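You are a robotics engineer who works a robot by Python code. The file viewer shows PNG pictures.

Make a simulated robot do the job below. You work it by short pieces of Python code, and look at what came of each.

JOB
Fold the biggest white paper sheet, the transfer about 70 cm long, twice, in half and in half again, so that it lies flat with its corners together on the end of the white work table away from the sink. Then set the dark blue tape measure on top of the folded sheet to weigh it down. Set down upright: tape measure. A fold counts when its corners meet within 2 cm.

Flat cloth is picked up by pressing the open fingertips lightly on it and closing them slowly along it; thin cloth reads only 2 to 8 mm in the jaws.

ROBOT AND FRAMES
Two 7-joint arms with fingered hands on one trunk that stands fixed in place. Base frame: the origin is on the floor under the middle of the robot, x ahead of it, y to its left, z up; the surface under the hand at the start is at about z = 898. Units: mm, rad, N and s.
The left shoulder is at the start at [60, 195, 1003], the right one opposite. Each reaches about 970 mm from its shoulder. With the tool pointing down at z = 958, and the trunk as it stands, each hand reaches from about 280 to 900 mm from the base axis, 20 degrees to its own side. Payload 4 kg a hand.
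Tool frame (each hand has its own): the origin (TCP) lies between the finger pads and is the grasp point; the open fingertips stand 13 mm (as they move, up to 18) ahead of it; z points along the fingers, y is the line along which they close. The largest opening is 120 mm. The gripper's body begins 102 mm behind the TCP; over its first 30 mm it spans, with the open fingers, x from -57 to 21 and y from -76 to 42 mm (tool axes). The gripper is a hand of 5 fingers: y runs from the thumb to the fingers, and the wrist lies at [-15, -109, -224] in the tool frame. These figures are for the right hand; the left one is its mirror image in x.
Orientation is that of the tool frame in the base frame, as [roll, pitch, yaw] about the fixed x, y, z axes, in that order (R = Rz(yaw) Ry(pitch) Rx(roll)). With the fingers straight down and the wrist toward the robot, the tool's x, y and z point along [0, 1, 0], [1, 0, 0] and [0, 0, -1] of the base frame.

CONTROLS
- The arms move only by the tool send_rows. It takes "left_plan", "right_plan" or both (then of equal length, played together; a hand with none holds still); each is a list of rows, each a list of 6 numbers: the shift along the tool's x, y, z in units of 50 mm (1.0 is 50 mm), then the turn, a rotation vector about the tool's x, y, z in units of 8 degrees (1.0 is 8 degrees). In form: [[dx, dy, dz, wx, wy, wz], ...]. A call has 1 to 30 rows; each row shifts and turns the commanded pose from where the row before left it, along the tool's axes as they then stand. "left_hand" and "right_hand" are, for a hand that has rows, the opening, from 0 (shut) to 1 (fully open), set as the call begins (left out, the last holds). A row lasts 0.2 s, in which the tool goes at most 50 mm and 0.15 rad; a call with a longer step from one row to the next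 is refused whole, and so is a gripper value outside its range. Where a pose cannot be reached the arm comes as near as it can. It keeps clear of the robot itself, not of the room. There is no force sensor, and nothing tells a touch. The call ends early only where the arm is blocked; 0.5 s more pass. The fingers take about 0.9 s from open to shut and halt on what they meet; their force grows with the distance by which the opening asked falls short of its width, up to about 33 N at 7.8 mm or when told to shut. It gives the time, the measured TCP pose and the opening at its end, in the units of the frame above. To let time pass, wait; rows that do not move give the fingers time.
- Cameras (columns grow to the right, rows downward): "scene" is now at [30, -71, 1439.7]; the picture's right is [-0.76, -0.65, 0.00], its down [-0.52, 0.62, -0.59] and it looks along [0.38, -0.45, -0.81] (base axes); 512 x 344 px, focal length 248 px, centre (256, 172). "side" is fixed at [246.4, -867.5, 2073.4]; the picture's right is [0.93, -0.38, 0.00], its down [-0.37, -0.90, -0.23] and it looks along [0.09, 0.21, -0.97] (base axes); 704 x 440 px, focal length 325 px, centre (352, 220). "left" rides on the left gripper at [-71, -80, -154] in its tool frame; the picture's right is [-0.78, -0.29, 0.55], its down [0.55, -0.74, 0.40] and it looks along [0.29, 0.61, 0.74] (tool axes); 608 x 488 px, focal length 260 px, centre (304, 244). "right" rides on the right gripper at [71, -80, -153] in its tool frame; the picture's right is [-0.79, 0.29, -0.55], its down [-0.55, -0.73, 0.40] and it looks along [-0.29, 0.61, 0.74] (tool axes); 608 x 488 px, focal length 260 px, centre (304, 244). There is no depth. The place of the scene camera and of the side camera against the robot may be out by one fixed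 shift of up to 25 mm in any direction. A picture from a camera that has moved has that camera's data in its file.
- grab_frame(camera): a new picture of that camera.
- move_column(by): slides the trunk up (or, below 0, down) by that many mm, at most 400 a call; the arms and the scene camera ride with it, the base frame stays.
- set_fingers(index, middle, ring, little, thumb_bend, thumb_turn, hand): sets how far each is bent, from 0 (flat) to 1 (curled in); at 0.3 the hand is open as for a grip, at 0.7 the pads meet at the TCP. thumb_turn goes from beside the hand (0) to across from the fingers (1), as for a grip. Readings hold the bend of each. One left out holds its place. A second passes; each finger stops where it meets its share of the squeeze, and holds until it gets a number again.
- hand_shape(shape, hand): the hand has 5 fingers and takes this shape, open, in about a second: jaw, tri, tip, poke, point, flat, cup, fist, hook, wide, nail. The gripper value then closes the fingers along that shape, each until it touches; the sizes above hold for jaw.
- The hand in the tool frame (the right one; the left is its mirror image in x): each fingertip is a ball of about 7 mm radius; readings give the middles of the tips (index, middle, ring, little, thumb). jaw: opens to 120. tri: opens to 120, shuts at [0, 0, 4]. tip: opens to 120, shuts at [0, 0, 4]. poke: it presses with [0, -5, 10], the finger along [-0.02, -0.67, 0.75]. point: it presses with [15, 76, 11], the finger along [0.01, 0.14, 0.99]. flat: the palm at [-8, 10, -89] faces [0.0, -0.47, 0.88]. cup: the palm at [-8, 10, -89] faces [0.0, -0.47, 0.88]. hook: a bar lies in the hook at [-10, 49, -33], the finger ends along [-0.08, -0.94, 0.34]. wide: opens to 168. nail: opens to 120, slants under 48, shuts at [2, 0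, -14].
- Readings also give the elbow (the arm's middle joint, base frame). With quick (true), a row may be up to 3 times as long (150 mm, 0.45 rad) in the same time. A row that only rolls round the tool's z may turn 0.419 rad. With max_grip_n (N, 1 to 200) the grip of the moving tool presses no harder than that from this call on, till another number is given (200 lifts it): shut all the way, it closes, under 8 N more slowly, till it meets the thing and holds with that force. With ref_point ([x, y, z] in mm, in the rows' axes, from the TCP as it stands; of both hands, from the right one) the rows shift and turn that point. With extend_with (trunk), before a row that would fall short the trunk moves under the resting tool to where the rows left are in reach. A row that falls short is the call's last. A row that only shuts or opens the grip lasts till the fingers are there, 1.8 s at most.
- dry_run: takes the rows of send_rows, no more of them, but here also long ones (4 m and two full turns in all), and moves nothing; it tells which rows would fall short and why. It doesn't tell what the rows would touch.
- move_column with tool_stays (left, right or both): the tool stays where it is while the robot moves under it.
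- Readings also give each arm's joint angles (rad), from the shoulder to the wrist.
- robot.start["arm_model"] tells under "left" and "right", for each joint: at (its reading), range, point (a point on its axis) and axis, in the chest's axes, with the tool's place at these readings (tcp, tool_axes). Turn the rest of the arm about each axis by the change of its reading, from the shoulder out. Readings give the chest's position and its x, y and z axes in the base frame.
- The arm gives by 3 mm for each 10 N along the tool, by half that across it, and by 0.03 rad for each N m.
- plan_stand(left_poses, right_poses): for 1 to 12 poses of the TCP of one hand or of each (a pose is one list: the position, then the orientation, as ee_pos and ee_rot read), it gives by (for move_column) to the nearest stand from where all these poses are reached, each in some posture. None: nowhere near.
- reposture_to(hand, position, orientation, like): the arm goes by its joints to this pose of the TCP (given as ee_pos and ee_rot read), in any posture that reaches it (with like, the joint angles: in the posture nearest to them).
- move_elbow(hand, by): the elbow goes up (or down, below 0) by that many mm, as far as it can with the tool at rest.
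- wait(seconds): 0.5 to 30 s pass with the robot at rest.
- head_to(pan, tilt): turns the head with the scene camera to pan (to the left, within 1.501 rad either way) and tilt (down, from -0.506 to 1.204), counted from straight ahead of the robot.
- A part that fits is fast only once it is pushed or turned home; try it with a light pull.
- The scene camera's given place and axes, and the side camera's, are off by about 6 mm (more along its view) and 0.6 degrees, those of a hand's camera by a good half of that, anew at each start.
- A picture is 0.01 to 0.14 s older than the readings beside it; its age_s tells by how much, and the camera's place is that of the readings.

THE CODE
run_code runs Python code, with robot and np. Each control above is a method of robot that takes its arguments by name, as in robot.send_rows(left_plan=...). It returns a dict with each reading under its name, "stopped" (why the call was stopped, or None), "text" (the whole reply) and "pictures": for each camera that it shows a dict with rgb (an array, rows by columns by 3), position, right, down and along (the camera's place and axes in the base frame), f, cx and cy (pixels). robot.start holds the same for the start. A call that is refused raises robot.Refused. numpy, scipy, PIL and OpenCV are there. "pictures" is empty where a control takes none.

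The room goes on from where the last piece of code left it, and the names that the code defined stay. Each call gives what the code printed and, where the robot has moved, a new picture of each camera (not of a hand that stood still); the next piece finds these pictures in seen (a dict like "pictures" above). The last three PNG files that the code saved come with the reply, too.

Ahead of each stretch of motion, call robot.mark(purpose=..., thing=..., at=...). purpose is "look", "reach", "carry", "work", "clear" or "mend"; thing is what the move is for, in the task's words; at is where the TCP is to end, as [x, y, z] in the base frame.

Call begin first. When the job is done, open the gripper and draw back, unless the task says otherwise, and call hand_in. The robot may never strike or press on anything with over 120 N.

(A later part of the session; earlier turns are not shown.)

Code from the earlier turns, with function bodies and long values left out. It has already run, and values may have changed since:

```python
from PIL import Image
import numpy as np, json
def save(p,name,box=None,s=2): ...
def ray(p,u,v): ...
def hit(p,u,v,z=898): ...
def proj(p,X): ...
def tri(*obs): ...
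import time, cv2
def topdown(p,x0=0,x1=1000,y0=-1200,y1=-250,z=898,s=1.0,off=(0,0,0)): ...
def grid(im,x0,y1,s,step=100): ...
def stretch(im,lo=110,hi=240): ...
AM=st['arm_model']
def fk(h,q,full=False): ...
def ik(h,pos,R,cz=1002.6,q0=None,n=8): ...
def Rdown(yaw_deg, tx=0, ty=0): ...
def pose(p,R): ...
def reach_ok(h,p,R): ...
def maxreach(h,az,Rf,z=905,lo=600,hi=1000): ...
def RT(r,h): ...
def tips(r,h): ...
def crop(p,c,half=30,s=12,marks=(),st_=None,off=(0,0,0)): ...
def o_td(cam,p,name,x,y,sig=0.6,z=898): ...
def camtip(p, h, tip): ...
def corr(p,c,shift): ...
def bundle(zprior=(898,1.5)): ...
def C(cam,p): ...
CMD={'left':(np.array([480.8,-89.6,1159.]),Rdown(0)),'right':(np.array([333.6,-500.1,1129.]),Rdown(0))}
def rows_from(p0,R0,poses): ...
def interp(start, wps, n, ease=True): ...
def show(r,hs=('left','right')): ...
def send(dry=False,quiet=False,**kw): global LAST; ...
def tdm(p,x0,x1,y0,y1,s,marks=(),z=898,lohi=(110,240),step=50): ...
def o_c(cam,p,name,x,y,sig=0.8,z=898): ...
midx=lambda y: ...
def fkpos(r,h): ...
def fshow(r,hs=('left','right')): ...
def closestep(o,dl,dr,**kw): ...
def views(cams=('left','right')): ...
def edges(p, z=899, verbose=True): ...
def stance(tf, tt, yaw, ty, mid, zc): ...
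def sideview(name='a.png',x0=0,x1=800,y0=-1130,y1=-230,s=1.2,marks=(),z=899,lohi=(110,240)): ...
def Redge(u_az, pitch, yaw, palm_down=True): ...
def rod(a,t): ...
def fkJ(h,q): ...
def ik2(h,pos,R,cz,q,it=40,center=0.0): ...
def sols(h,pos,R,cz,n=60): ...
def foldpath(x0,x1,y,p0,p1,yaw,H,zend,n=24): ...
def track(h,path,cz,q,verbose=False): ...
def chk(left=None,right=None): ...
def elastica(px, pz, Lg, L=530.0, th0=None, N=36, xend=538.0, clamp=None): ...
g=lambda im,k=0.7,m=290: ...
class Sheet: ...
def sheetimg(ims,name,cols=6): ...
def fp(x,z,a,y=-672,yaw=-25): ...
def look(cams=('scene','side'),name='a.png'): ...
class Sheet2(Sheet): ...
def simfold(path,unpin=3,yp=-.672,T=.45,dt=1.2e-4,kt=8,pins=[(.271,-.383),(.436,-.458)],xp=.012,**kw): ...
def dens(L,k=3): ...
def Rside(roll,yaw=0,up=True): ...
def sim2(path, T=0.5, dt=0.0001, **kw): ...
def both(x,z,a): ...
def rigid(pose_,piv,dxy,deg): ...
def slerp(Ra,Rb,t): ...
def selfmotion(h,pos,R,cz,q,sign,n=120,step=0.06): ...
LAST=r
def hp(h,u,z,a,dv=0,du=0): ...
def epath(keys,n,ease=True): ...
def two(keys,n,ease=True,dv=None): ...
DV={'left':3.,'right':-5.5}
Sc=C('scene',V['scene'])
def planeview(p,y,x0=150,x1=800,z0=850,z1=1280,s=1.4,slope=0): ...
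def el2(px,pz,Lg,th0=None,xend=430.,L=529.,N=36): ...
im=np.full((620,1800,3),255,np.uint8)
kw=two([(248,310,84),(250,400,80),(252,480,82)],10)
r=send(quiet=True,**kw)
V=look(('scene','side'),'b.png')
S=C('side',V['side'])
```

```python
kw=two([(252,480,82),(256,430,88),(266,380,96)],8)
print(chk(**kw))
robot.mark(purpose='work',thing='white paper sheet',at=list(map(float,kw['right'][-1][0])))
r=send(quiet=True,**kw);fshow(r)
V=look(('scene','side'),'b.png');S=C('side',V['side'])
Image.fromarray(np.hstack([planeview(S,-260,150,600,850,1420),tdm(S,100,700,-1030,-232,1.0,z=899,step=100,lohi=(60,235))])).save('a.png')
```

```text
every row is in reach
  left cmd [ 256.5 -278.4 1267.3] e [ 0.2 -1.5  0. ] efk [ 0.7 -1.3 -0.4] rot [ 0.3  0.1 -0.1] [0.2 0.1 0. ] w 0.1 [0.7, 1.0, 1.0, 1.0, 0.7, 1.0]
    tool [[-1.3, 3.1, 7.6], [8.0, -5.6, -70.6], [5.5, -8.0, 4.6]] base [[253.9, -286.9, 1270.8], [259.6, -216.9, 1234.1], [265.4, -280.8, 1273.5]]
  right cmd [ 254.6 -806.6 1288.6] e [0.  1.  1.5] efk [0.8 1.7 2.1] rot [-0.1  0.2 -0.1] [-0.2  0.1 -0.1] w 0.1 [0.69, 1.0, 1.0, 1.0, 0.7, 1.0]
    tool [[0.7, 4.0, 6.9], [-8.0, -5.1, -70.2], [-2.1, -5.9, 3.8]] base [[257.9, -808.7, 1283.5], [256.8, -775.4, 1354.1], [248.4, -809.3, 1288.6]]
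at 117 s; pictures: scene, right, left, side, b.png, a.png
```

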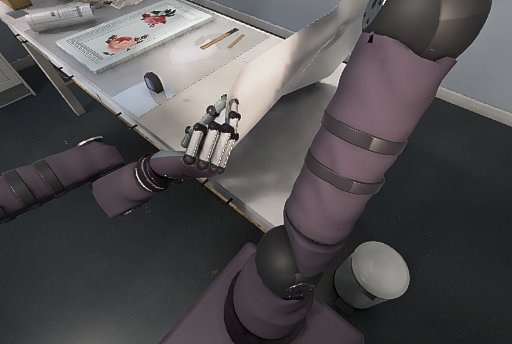

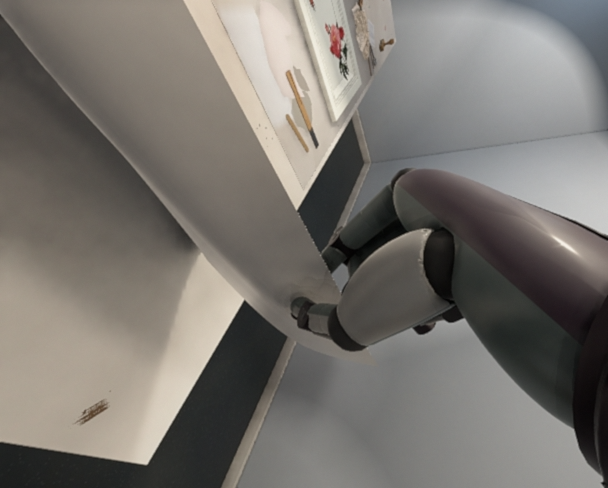

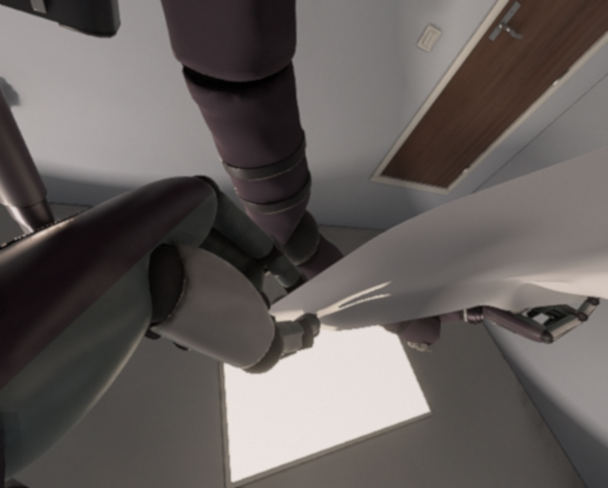

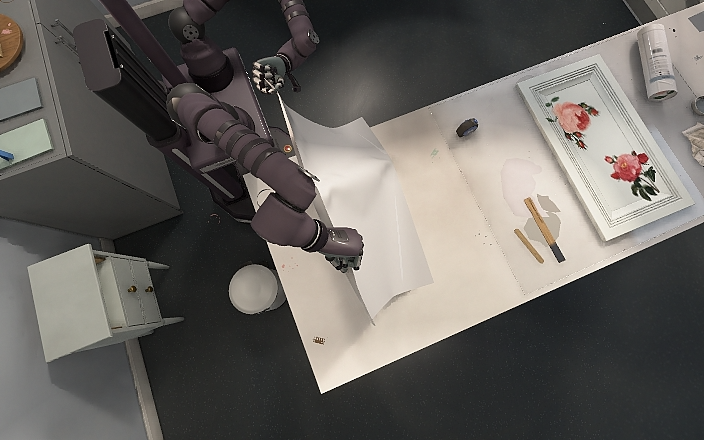

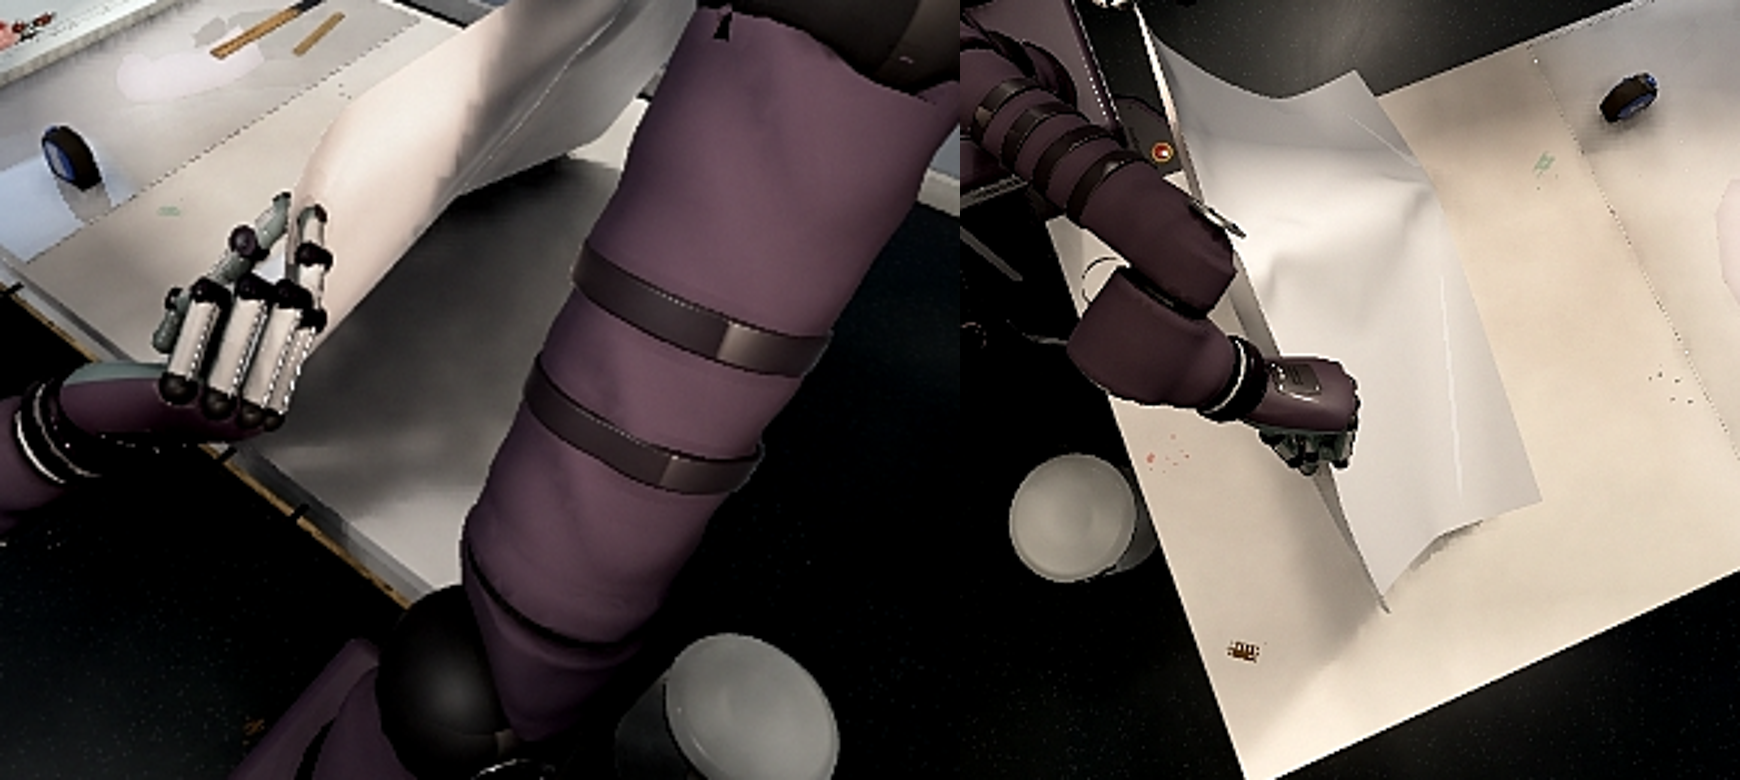

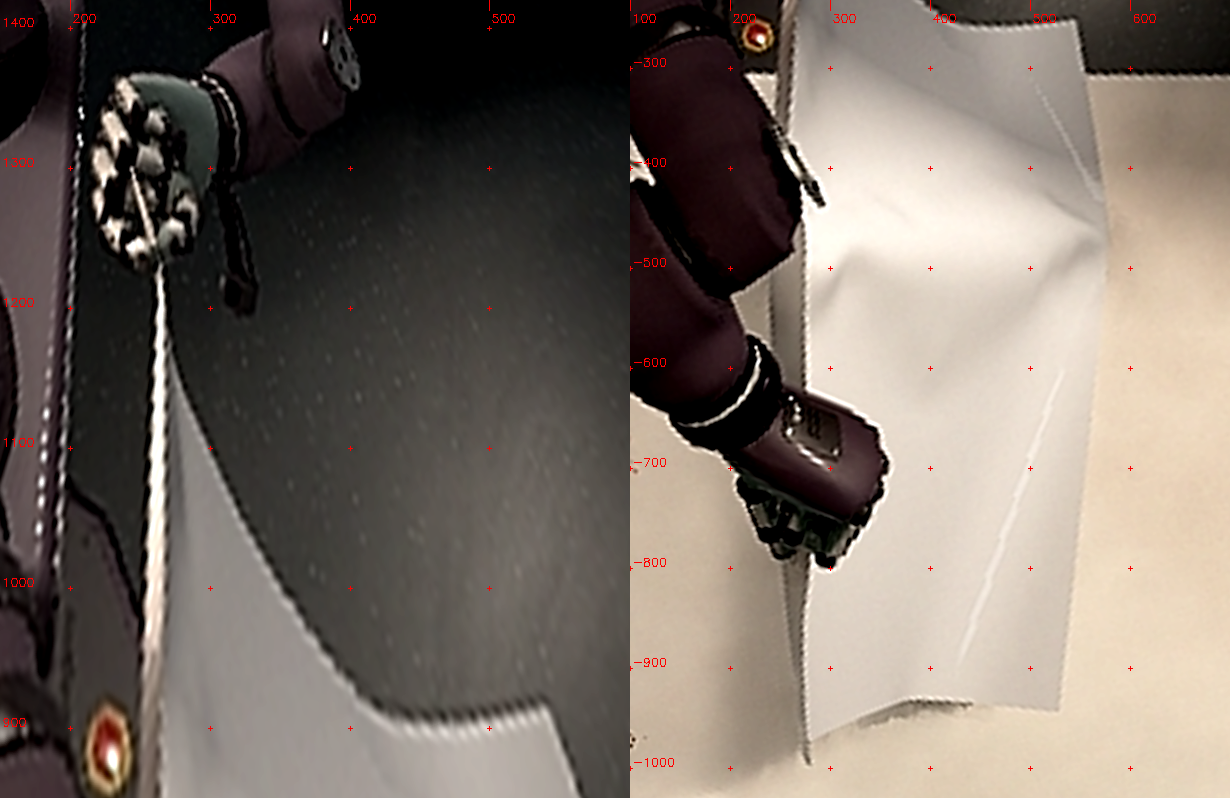

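```python
import inspect
V=look(('scene','side'),'a.png')
V2=look(('left','right'),'b.png')
```

```text
at 117 s; pictures: a.png, b.png
```

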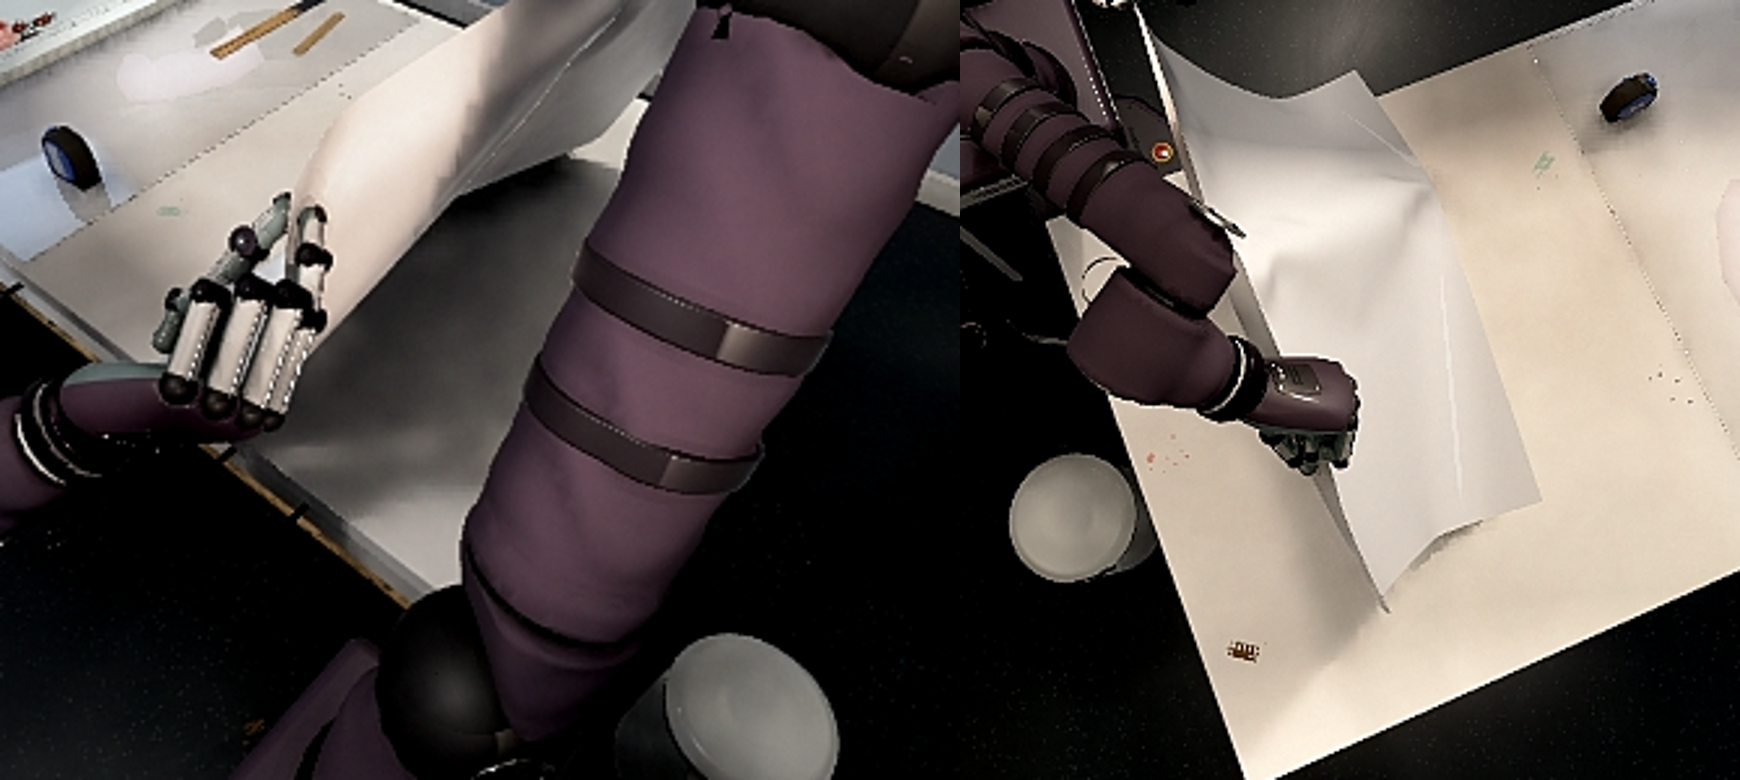

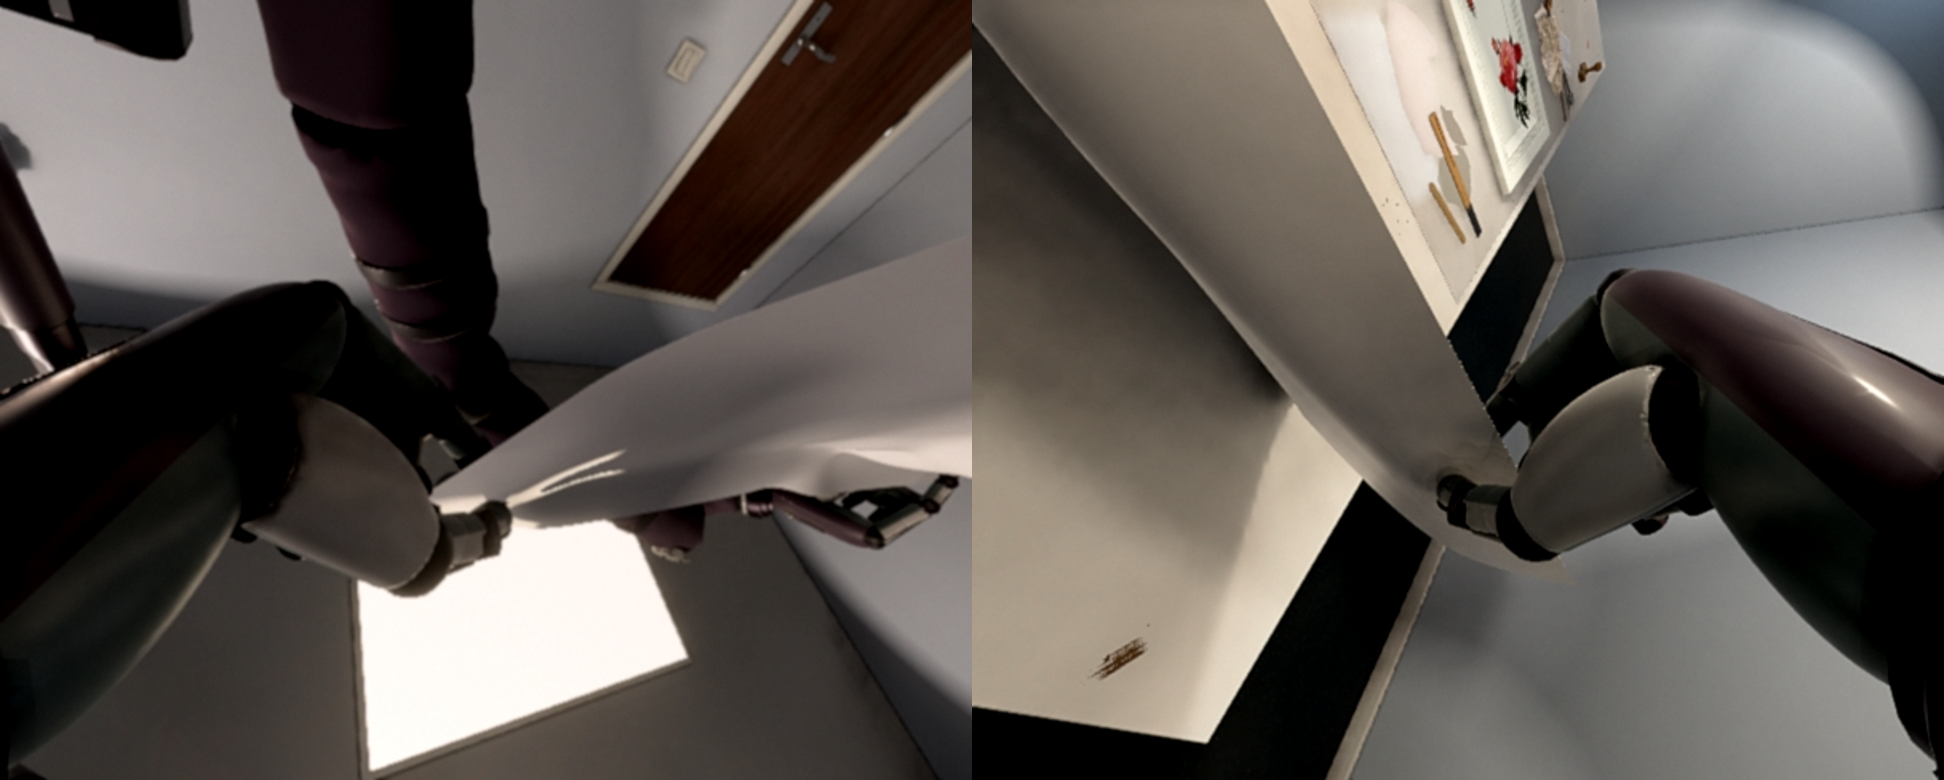

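```python
ps=V['side'];pc=V['scene']
im=Image.fromarray(stretch(ps['rgb'],90,235)).crop((255,85,455,335)).resize((1000,1250),Image.BICUBIC);im.save('a.png')
im=Image.fromarray(stretch(pc['rgb'],10,235)).resize((1536,1032),Image.BICUBIC);im.save('b.png')
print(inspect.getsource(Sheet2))
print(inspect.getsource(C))
```

```text
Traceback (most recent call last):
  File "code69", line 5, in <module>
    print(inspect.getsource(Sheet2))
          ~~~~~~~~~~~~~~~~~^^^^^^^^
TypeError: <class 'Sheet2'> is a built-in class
at 117 s; pictures: a.png, b.png
```

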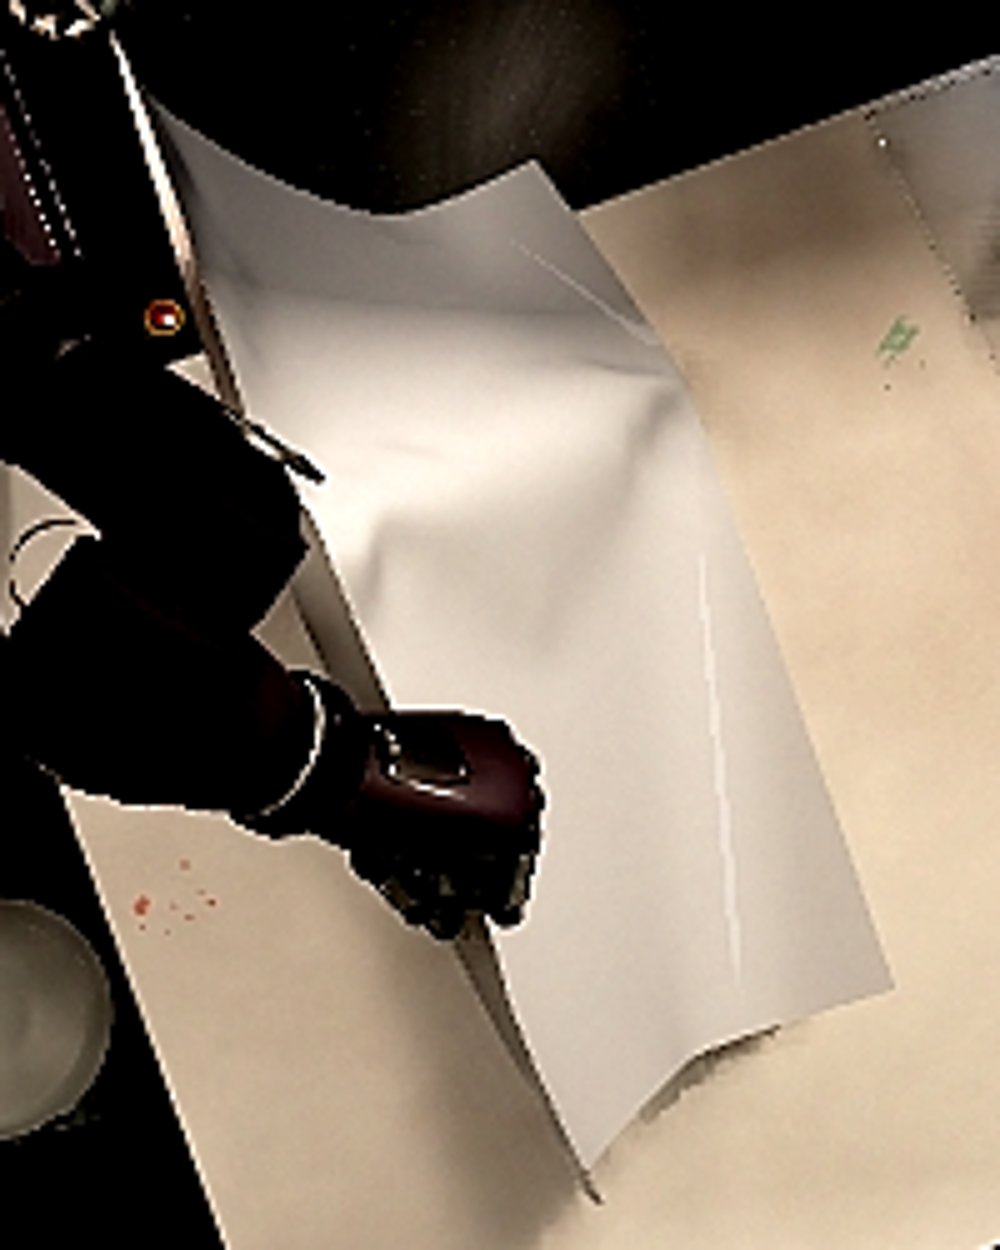

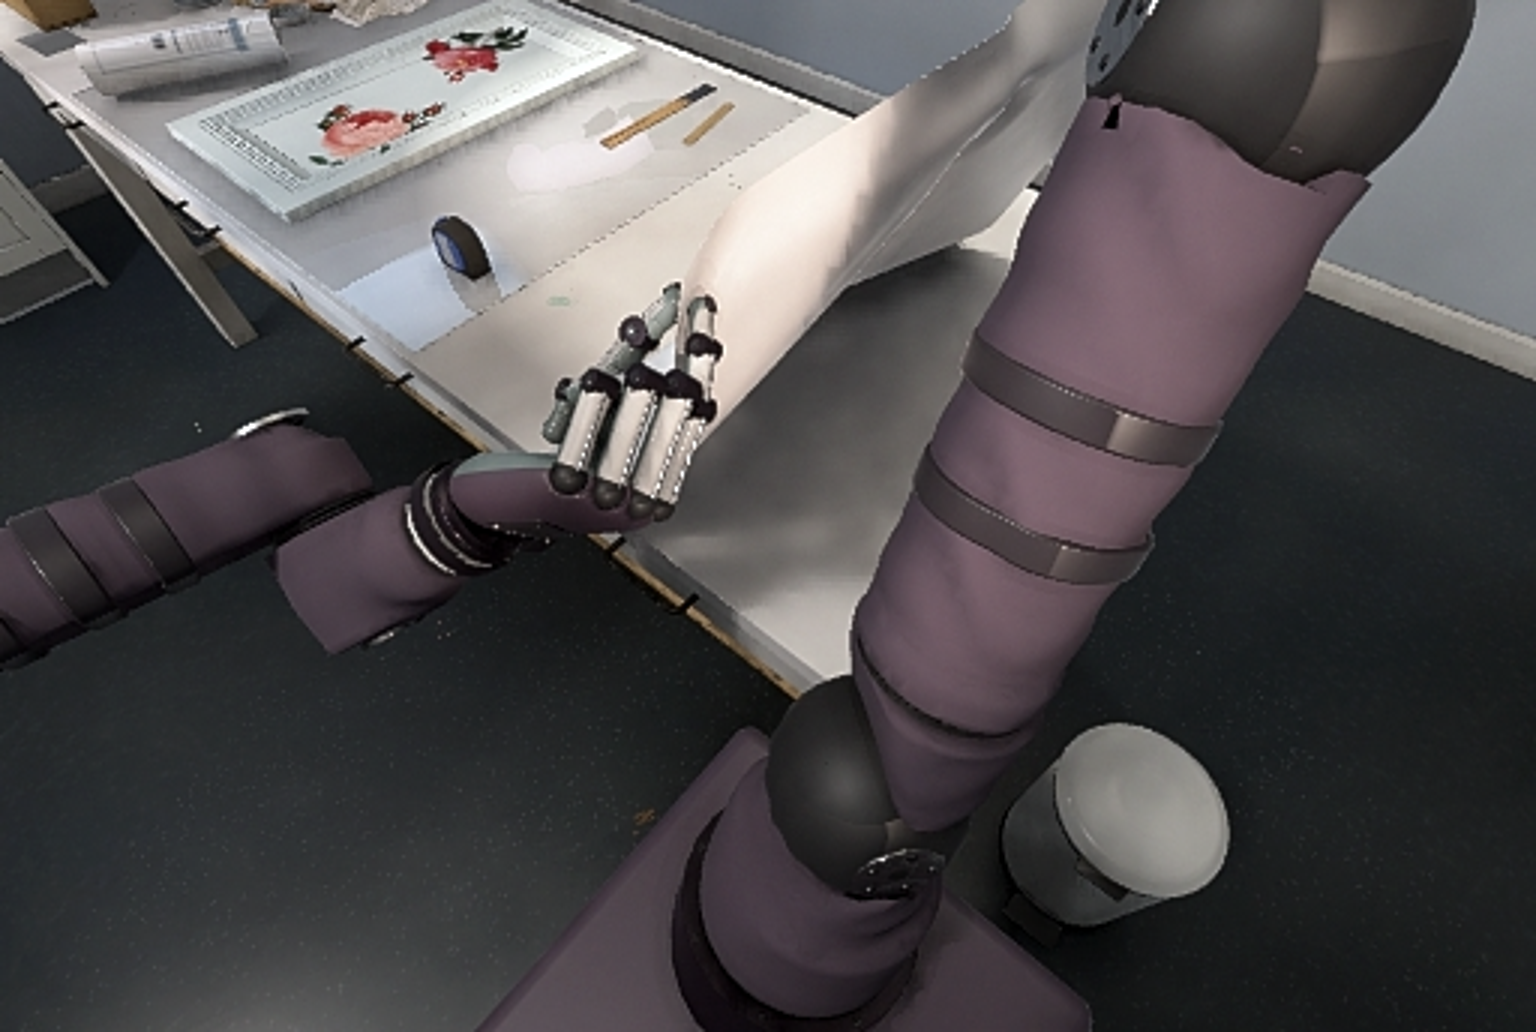

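```python
print([m for m in dir(Sheet2) if not m.startswith('_')])
def HN(d,h,Lg,t0=None,clamp=None,L=536.):
    t,X,Z,e=elastica(500+d,h,Lg,L,t0,30,500.,clamp)
    H=elastica(501+d,h,Lg,L,t,30,500.,clamp)[3]-e;Vv=elastica(500+d,h+1,Lg,L,t,30,500.,clamp)[3]-e
    return t,H,L-Vv
for Lg in (75,110):
    print('Lg',Lg)
    for h in (500,456,410,356,300,240,180):
        t=None;row=[]
        for d in (-340,-280,-220,-160,-100,-50,0,50):
            if np.hypot(d,h)>532: row.append('      -      ');continue
            t0=np.linspace(0,1,30)*(1.2+(d+340)/300) if t is None else t
            t,H,N=HN(d,h,Lg,t0)
            row.append('%4d:%5.2f/%3d'%(d,H/max(N,1),np.degrees(t[-1])))
        print(h,' '.join(row))
```

```text
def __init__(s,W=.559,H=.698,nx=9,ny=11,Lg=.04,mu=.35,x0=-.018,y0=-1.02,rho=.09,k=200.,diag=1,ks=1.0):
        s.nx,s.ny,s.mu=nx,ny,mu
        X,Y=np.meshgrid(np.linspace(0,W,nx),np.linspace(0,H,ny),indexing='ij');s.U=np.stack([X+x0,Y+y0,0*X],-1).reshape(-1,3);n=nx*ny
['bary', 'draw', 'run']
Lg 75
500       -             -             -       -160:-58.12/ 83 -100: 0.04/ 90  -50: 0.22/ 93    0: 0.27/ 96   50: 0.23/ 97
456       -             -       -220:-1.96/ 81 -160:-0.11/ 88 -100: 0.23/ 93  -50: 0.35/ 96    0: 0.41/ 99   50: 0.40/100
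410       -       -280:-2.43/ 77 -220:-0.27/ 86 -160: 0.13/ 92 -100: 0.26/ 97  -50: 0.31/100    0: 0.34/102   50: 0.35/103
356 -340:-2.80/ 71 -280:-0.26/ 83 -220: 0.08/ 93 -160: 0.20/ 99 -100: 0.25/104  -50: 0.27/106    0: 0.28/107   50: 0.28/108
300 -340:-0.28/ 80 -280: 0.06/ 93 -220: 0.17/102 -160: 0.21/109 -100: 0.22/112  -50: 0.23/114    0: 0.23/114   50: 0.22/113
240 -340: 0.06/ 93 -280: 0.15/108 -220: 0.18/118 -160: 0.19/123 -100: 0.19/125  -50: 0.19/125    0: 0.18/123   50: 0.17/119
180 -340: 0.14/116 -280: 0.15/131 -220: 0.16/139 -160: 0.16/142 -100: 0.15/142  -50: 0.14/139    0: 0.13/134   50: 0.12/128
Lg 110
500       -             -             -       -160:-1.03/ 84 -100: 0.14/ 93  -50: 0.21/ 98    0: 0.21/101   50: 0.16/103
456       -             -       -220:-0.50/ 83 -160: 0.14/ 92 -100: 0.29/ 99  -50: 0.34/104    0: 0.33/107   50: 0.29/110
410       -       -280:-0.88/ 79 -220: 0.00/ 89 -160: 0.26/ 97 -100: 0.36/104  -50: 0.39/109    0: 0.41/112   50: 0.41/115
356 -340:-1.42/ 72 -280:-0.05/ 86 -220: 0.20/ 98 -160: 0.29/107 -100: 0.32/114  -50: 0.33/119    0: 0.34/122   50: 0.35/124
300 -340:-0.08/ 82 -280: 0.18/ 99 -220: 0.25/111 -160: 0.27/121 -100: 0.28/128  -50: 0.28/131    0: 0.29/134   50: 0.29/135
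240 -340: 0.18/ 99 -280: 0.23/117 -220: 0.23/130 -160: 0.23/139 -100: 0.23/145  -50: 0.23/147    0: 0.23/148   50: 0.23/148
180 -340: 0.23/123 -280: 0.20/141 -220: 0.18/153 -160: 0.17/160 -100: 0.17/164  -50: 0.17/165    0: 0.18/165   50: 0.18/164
at 117 s; pictures: none, as the robot has not moved
```

```python
k0=(266,380,96)
for top in (530,545,560,575):
    keys=[k0,(254,470,92),(252,top,90),(330,top,95),(400,top-10,102)]
    print(top,chk(**two(keys,24)))
keys=[k0,(254,470,92),(252,530,90),(330,530,95),(400,520,102),(410,450,112),(410,380,122),(410,320,132),(410,260,140),(410,200,145)]
print(chk(**two(keys,30)))
print(LAST['text'][:1500])
```

```text
530 right hand would fall short: row 11, 12, 14, 15, 16, 17, 18, 19, 20, 21, 23 (row 11: the arm is stretched; short by 15.0 mm and 0.0 rad; no clear posture reaches the last pose from here; with extend_with the robot looks for a place from which the rows are in reach)
545 right hand would fall short: row 10, 11, 12, 14, 15, 16, 17, 18, 19, 21, 22, 23 (row 10: the arm is stretched; short by 7.0 mm and 0.0 rad; no clear posture reaches the last pose from here; with extend_with the robot looks for a place from which the rows are in reach)
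560 right hand would fall short: row 10, 11, 12, 14, 15, 16, 17, 18, 19, 20, 21, 23 (row 10: the arm is stretched; short by 15.0 mm and 0.0 rad; no clear posture reaches the last pose from here; with extend_with the robot looks for a place from which the rows are in reach)
575 right hand would fall short: row 10, 11, 12, 13, 15, 16, 17, 18, 19, 21, 22, 23, 24 (row 10: the arm is stretched; short by 22.0 mm and 0.0 rad; no clear posture reaches the last pose from here; with extend_with the robot looks for a place from which the rows are in reach)
right hand would fall short: row 8, 10, 11, 12, 13, 14 (row 8: the arm is stretched; short by 20.0 mm and 0.017 rad; another posture of the arm reaches the last pose; with extend_with the robot looks for a place from which the rows are in reach)
clock: 116.8
left_ee_pos: [256.7, -279.9, 1267.3]
left_ee_rot: [0.194, -0.969, 1.395]
left_width: 0.1
left_shape: tip
left_bend: [0.7, 1.0, 1.0, 1.0, 0.7, 1.0]
left_fingertips: [[-1.3, 3.1, 7.6], [8.0, -5.6, -70.6], [23.9, -5.8, -77.9], [38.4, -6.9, -84.0], [5.5, -8.0, 4.6]]
left_joint angles: [0.131, 1.075, 1.126, 1.955, 1.237, 0.988, 2.105]
left_elbow: [381.6, 255.0, 1244.6]
right_ee_pos: [254.6, -805.6, 1290.1]
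right_ee_rot: [-3.018, 0.552, 1.618]
right_width: 0.1
right_shape: tip
right_bend: [0.69, 1.0, 1.0, 1.0, 0.7, 1.0]
right_fingertips: [[0.7, 4.0, 6.9], [-8.0, -5.1, -70.2], [-24.1, -6.4, -78.3], [-38.0, -7.7, -84.0], [-2.1, -5.9, 3.8]]
right_joint angles: [-0.848, -0.054, -1.838, 1.068, 0.054, 1.068, -1.33]
right_elbow: [67.2, -356.1, 1418.7]
left joints allow a turn about the tool's z of: [1.222, -2.618]
right joints allow a turn about the tool's z of: [1.222, -0.698]
trunk travel left (down, up): [-525.0, 65.0]
chest position: [2.2, -3.1, 1102.8]
chest axes: [[1.0, 0.0, -0.0012], [0.0, 1.0, 0.0017], [0.0012, -0.0017, 1.0]]
head pan, tilt: [-0.869, 0.944]
at 117 s; pictures: scene, side
```

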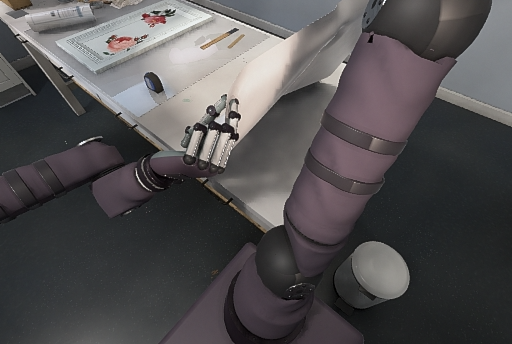

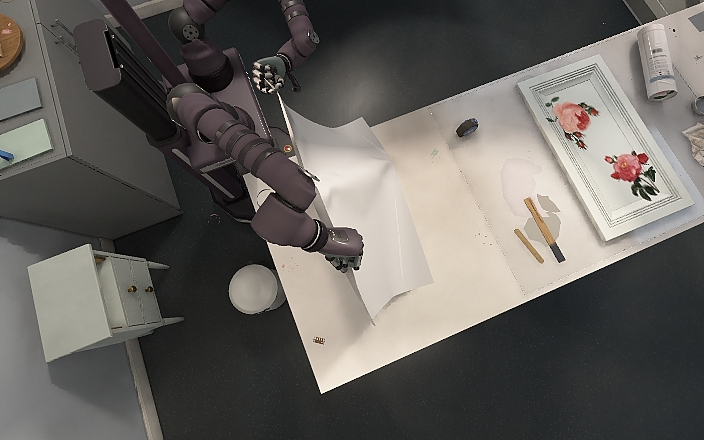

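```python
qR=np.array(LAST['right_joint angles']);qL=np.array(LAST['left_joint angles'])
def wristd(h,p,R,cz):
    w=p+R@np.array([-15 if h=='right' else 15,-109,-224.]);s=np.array([60,-195 if h=='right' else 194,cz]);return np.linalg.norm(w-s)
print(wristd('right',*hp('right',252,500,90,-5.5),1102))
for cz in (1102,1166):
    print('cz',cz)
    for (u,h,a) in [(252,500,90),(252,530,90),(252,540,100),(300,530,95),(350,520,100),(300,500,105),(350,480,110),(400,480,110),(300,450,115),(350,420,120),(400,400,120),(300,380,125),(350,340,130),(400,320,132),(300,280,140),(400,240,145),(300,200,150),(350,160,160),(400,130,150)]:
        o=[]
        for hh,q in (('right',qR),('left',qL)):
            p,R=hp(hh,u,h,a,DV[hh]);e,q2,pts=ik2(hh,p,R,cz,q,80,1.0);rg=np.array(AM[hh]['range'])
            o.append('%s e%.0f w%.0f m%.2f'%(hh[0],e,wristd(hh,p,R,cz),np.minimum(q2-rg[:,0],rg[:,1]-q2).min()))
        print((u,h,a),o)
```

```text
716.1957422749348
cz 1102
(252, 500, 90) ['r e0 w716 m0.50', 'l e0 w443 m0.69']
(252, 530, 90) ['r e27 w738 m0.33', 'l e0 w455 m0.62']
(252, 540, 100) ['r e57 w761 m0.20', 'l e0 w437 m0.64']
(300, 530, 95) ['r e44 w754 m0.31', 'l e0 w477 m0.54']
(350, 520, 100) ['r e72 w768 m0.04', 'l e0 w498 m0.48']
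(300, 500, 105) ['r e40 w750 m0.05', 'l e0 w443 m0.64']
(350, 480, 110) ['r e65 w759 m0.04', 'l e0 w462 m0.57']
(400, 480, 110) ['r e100 w778 m0.04', 'l e0 w501 m0.45']
(300, 450, 115) ['r e11 w731 m0.10', 'l e0 w407 m0.62']
(350, 420, 120) ['r e27 w737 m0.18', 'l e0 w428 m0.69']
(400, 400, 120) ['r e175 w747 m0.06', 'l e0 w465 m0.59']
(300, 380, 125) ['r e0 w700 m0.41', 'l e0 w378 m0.52']
(350, 340, 130) ['r e0 w706 m0.35', 'l e0 w404 m0.61']
(400, 320, 132) ['r e44 w725 m0.04', 'l e0 w439 m0.70']
(300, 280, 140) ['r e0 w666 m0.45', 'l e0 w359 m0.46']
(400, 240, 145) ['r e0 w713 m0.16', 'l e0 w426 m0.63']
(300, 200, 150) ['r e0 w648 m0.43', 'l e0 w368 m0.49']
(350, 160, 160) ['r e0 w683 m0.27', 'l e0 w393 m0.46']
(400, 130, 150) ['r e0 w694 m0.28', 'l e0 w458 m0.46']
cz 1166
(252, 500, 90) ['r e0 w673 m0.85', 'l e0 w422 m0.66']
(252, 530, 90) ['r e0 w693 m0.72', 'l e0 w431 m0.69']
(252, 540, 100) ['r e0 w715 m0.44', 'l e0 w412 m0.64']
(300, 530, 95) ['r e0 w709 m0.57', 'l e0 w454 m0.67']
(350, 520, 100) ['r e1 w725 m0.27', 'l e0 w479 m0.60']
(300, 500, 105) ['r e0 w707 m0.52', 'l e0 w425 m0.68']
(350, 480, 110) ['r e0 w718 m0.41', 'l e0 w449 m0.68']
(400, 480, 110) ['r e67 w737 m0.29', 'l e0 w489 m0.56']
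(300, 450, 115) ['r e0 w690 m0.56', 'l e0 w398 m0.59']
(350, 420, 120) ['r e0 w700 m0.47', 'l e0 w424 m0.68']
(400, 400, 120) ['r e0 w712 m0.33', 'l e0 w464 m0.66']
(300, 380, 125) ['r e0 w665 m0.61', 'l e0 w381 m0.53']
(350, 340, 130) ['r e0 w675 m0.51', 'l e0 w413 m0.64']
(400, 320, 132) ['r e0 w697 m0.36', 'l e0 w450 m0.69']
(300, 280, 140) ['r e0 w641 m0.56', 'l e0 w379 m0.52']
(400, 240, 145) ['r e0 w694 m0.30', 'l e0 w448 m0.54']
(300, 200, 150) ['r e0 w632 m0.50', 'l e0 w400 m0.41']
(350, 160, 160) ['r e0 w674 m0.33', 'l e0 w427 m0.37']
(400, 130, 150) ['r e0 w685 m0.32', 'l e0 w493 m0.36']
at 117 s; pictures: none, as the robot has not moved
```

```python
robot.mark(purpose='mend',thing='white paper sheet',at=[252,-806,1440])
p0=np.array(LAST['right_ee_pos']);c0=LAST['chest position'][2]
r=robot.move_column(by=64);LAST=r
dz=r['chest position'][2]-c0;print(dz,r['right_ee_pos'],r['left_ee_pos'],r['stopped'])
for h in CMD: CMD[h]=(CMD[h][0]+[0,0,64.],CMD[h][1])
print(CMD['right'][0],CMD['left'][0])
keys=[(266,444,96),(256,500,92),(252,532,91)]
t=chk(**two(keys,8));print(t)
if 'short' not in t:
    r=send(**two(keys,8))
V=look(('scene','side'),'a.png')
```

```text
61.600000000000136 [256.6, -804.5, 1352.2] [257.3, -279.7, 1330.4] None
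[ 254.6 -806.6 1352.6] [ 256.5 -278.4 1331.3]
every row is in reach
t 120.6 stopped None chest 1165.6
left [ 243.5 -278.7 1418.2] err [ 0.  -0.6 -0.7] rot [ 0.2  0.  -0.4] w 0.1 elbow [341.8, 264.0, 1368.5]
right [ 240.5 -804.  1444.4] err [0.8 2.3 3.5] rot [-0.2  0.  -0.3] w 0.1 elbow [58.7, -388.0, 1464.0]
at 121 s; pictures: scene, right, left, side, a.png
```

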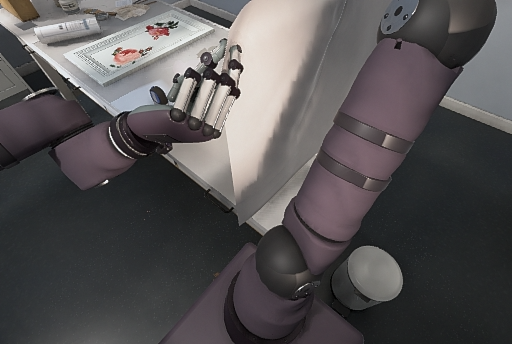

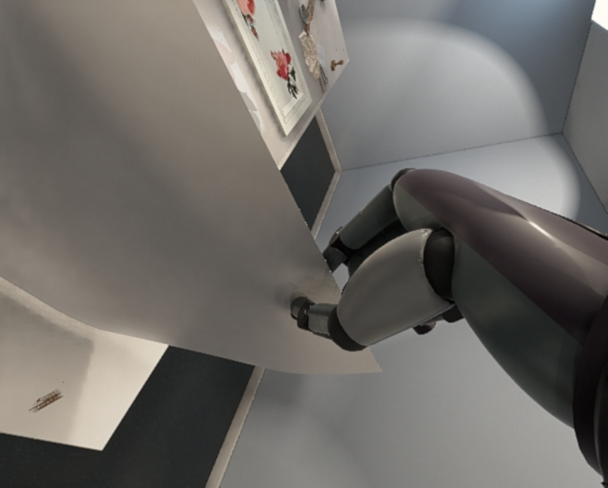

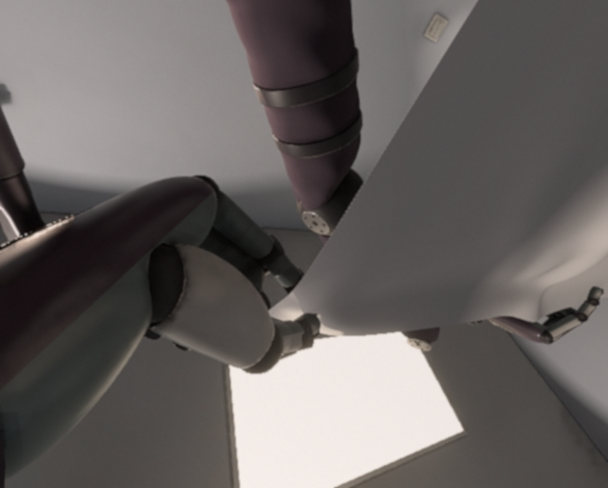

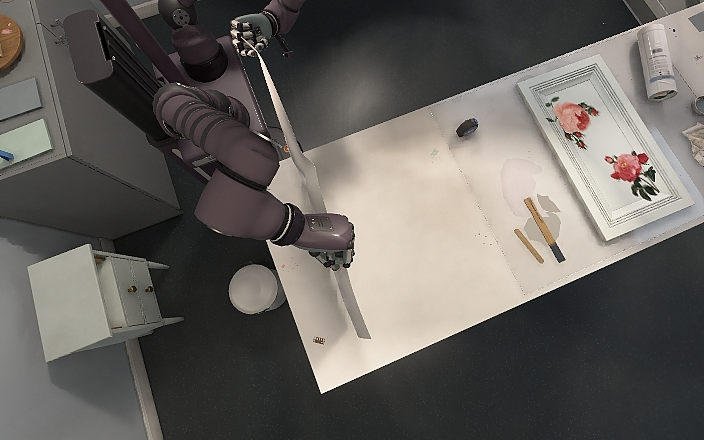

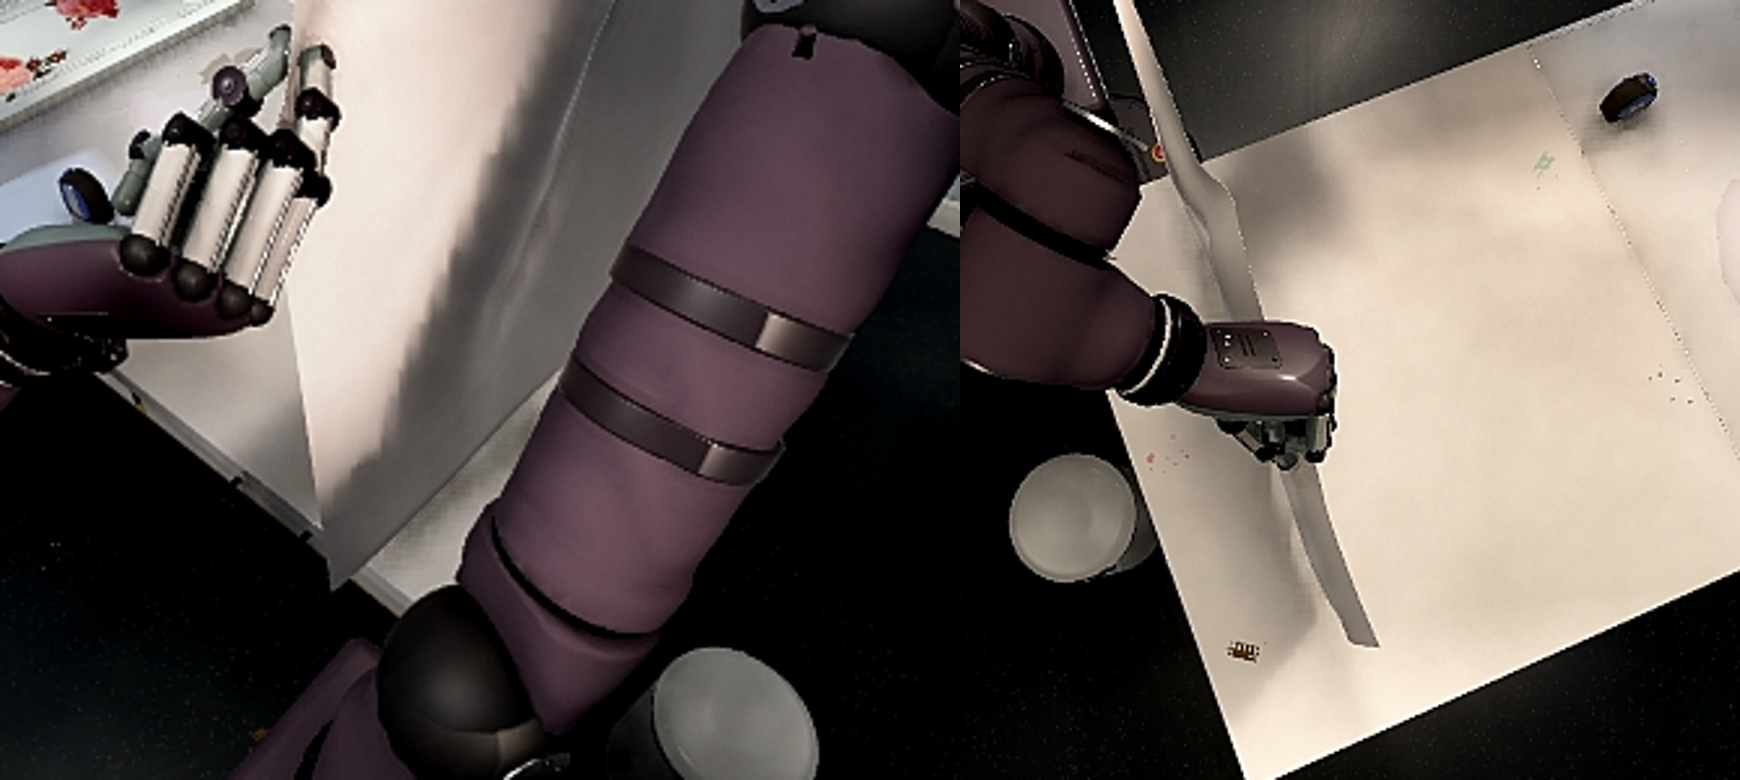

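```python
V=views(('scene','side','left','right'))
a=crop(V['scene'],(250,205),45,9,st_=(10,200));b=crop(V['right'],(90,320),90,4,st_=(40,220));c=crop(V['side'],(300,170),45,9,st_=(60,235))
Image.fromarray(a).save('a.png');Image.fromarray(b).save('b.png');Image.fromarray(c).save('c.png')
print(hit(C('scene',V['scene']),240.5,226.5,899),hit(C('right',V['right']),95,328,899))
```

```text
[ 251.4 -261.8  899. ] [ 213.9 -949.5  899. ]
at 124 s; pictures: a.png, b.png, c.png
```

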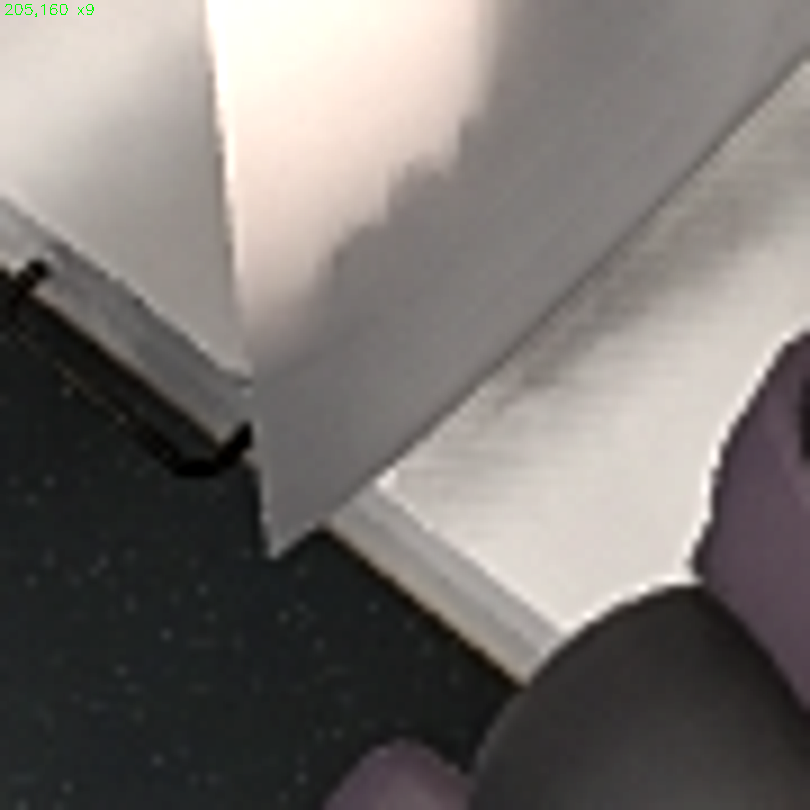

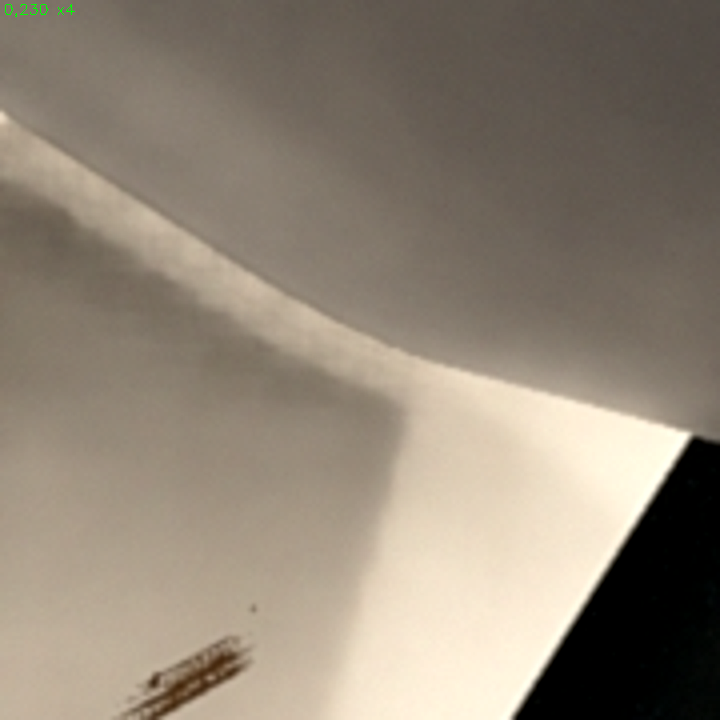

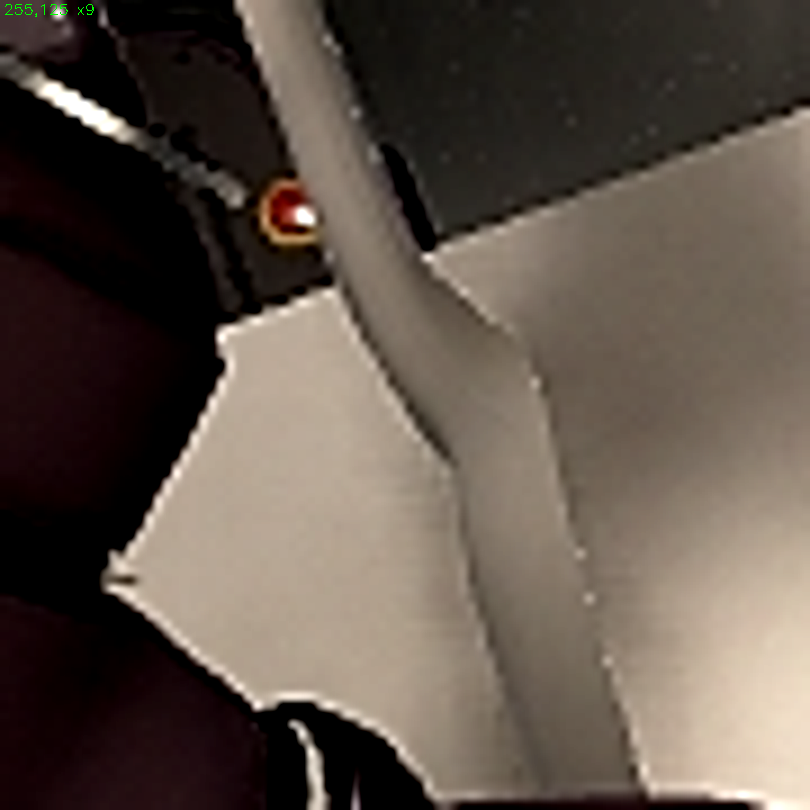

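```python
import time
def sim3(keys,T=.45,dt=1e-4,**kw):
    s=Sheet2(x0=0,y0=-.955,**kw);yr,yl=-.80,-.28
    loc=np.array([[.006,.008],[.006,-.008],[-.010,0]])
    Wm=np.array([s.bary(np.array([.024,yr])+l) for l in loc]+[s.bary(np.array([.039,yl])+l) for l in loc])
    def P(k,so,y):
        u,h,a=k;a=np.radians(a);d=so+loc[:,0];return np.stack([u/1e3+d*np.cos(a),y+loc[:,1],h/1e3-d*np.sin(a)],1)
    u,h,a=keys[0];a=np.radians(a);d=s.U[:,0]-.03;s.x=np.stack([u/1e3+d*np.cos(a),s.U[:,1],h/1e3-d*np.sin(a)],1)
    prev=np.array(keys[0],float);out=[]
    for k in keys:
        k=np.array(k,float);f=lambda t:np.vstack([P(prev+(k-prev)*t,-.006,yr),P(prev+(k-prev)*t,.009,yl)])
        s.run(Wm,f,T,kp=600.,dt=dt);prev=k;out.append(s.x.reshape(s.nx,s.ny,3).copy())
    return out
def prof(out,sz=(420,380)):
    im=np.full((sz[1],sz[0],3),255,np.uint8)
    for X in out:
        for j,c in ((0,(255,0,0)),(X.shape[1]//2,(0,150,0)),(-1,(0,0,255))):
            cv2.polylines(im,[np.stack([X[:,j,0]*600,370-X[:,j,2]*600],1).astype(np.int32)],False,c,1)
    for x in range(0,800,100): cv2.line(im,(int(x*.6),370),(int(x*.6),379),(0,0,0))
    return im
P1=[(320,532,84),(315,490,95),(305,450,112),(300,380,125),(300,310,138),(310,240,148),(350,180,150),(400,130,148)]
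ims=[];t0=time.time()
for Lg in (.075,.11):
    for mu in (.1,.3):
        o=sim3(P1,Lg=Lg,mu=mu,nx=13,ny=9,k=100.,dt=1e-4);ims.append(prof(o));print(Lg,mu,[int(X[-1,4,0]*1e3) for X in o],round(time.time()-t0))
Image.fromarray(np.hstack(ims)).save('a.png')
```

```text
0.075 0.1 [329, 367, 417, 447, 476, 512, 549, 582] 10
0.075 0.3 [334, 337, 354, 374, 378, 380, 380, 380] 21
0.11 0.1 [328, 365, 441, 476, 505, 544, 587, 636] 31
0.11 0.3 [334, 334, 365, 407, 423, 431, 432, 432] 40
at 124 s; pictures: a.png
```

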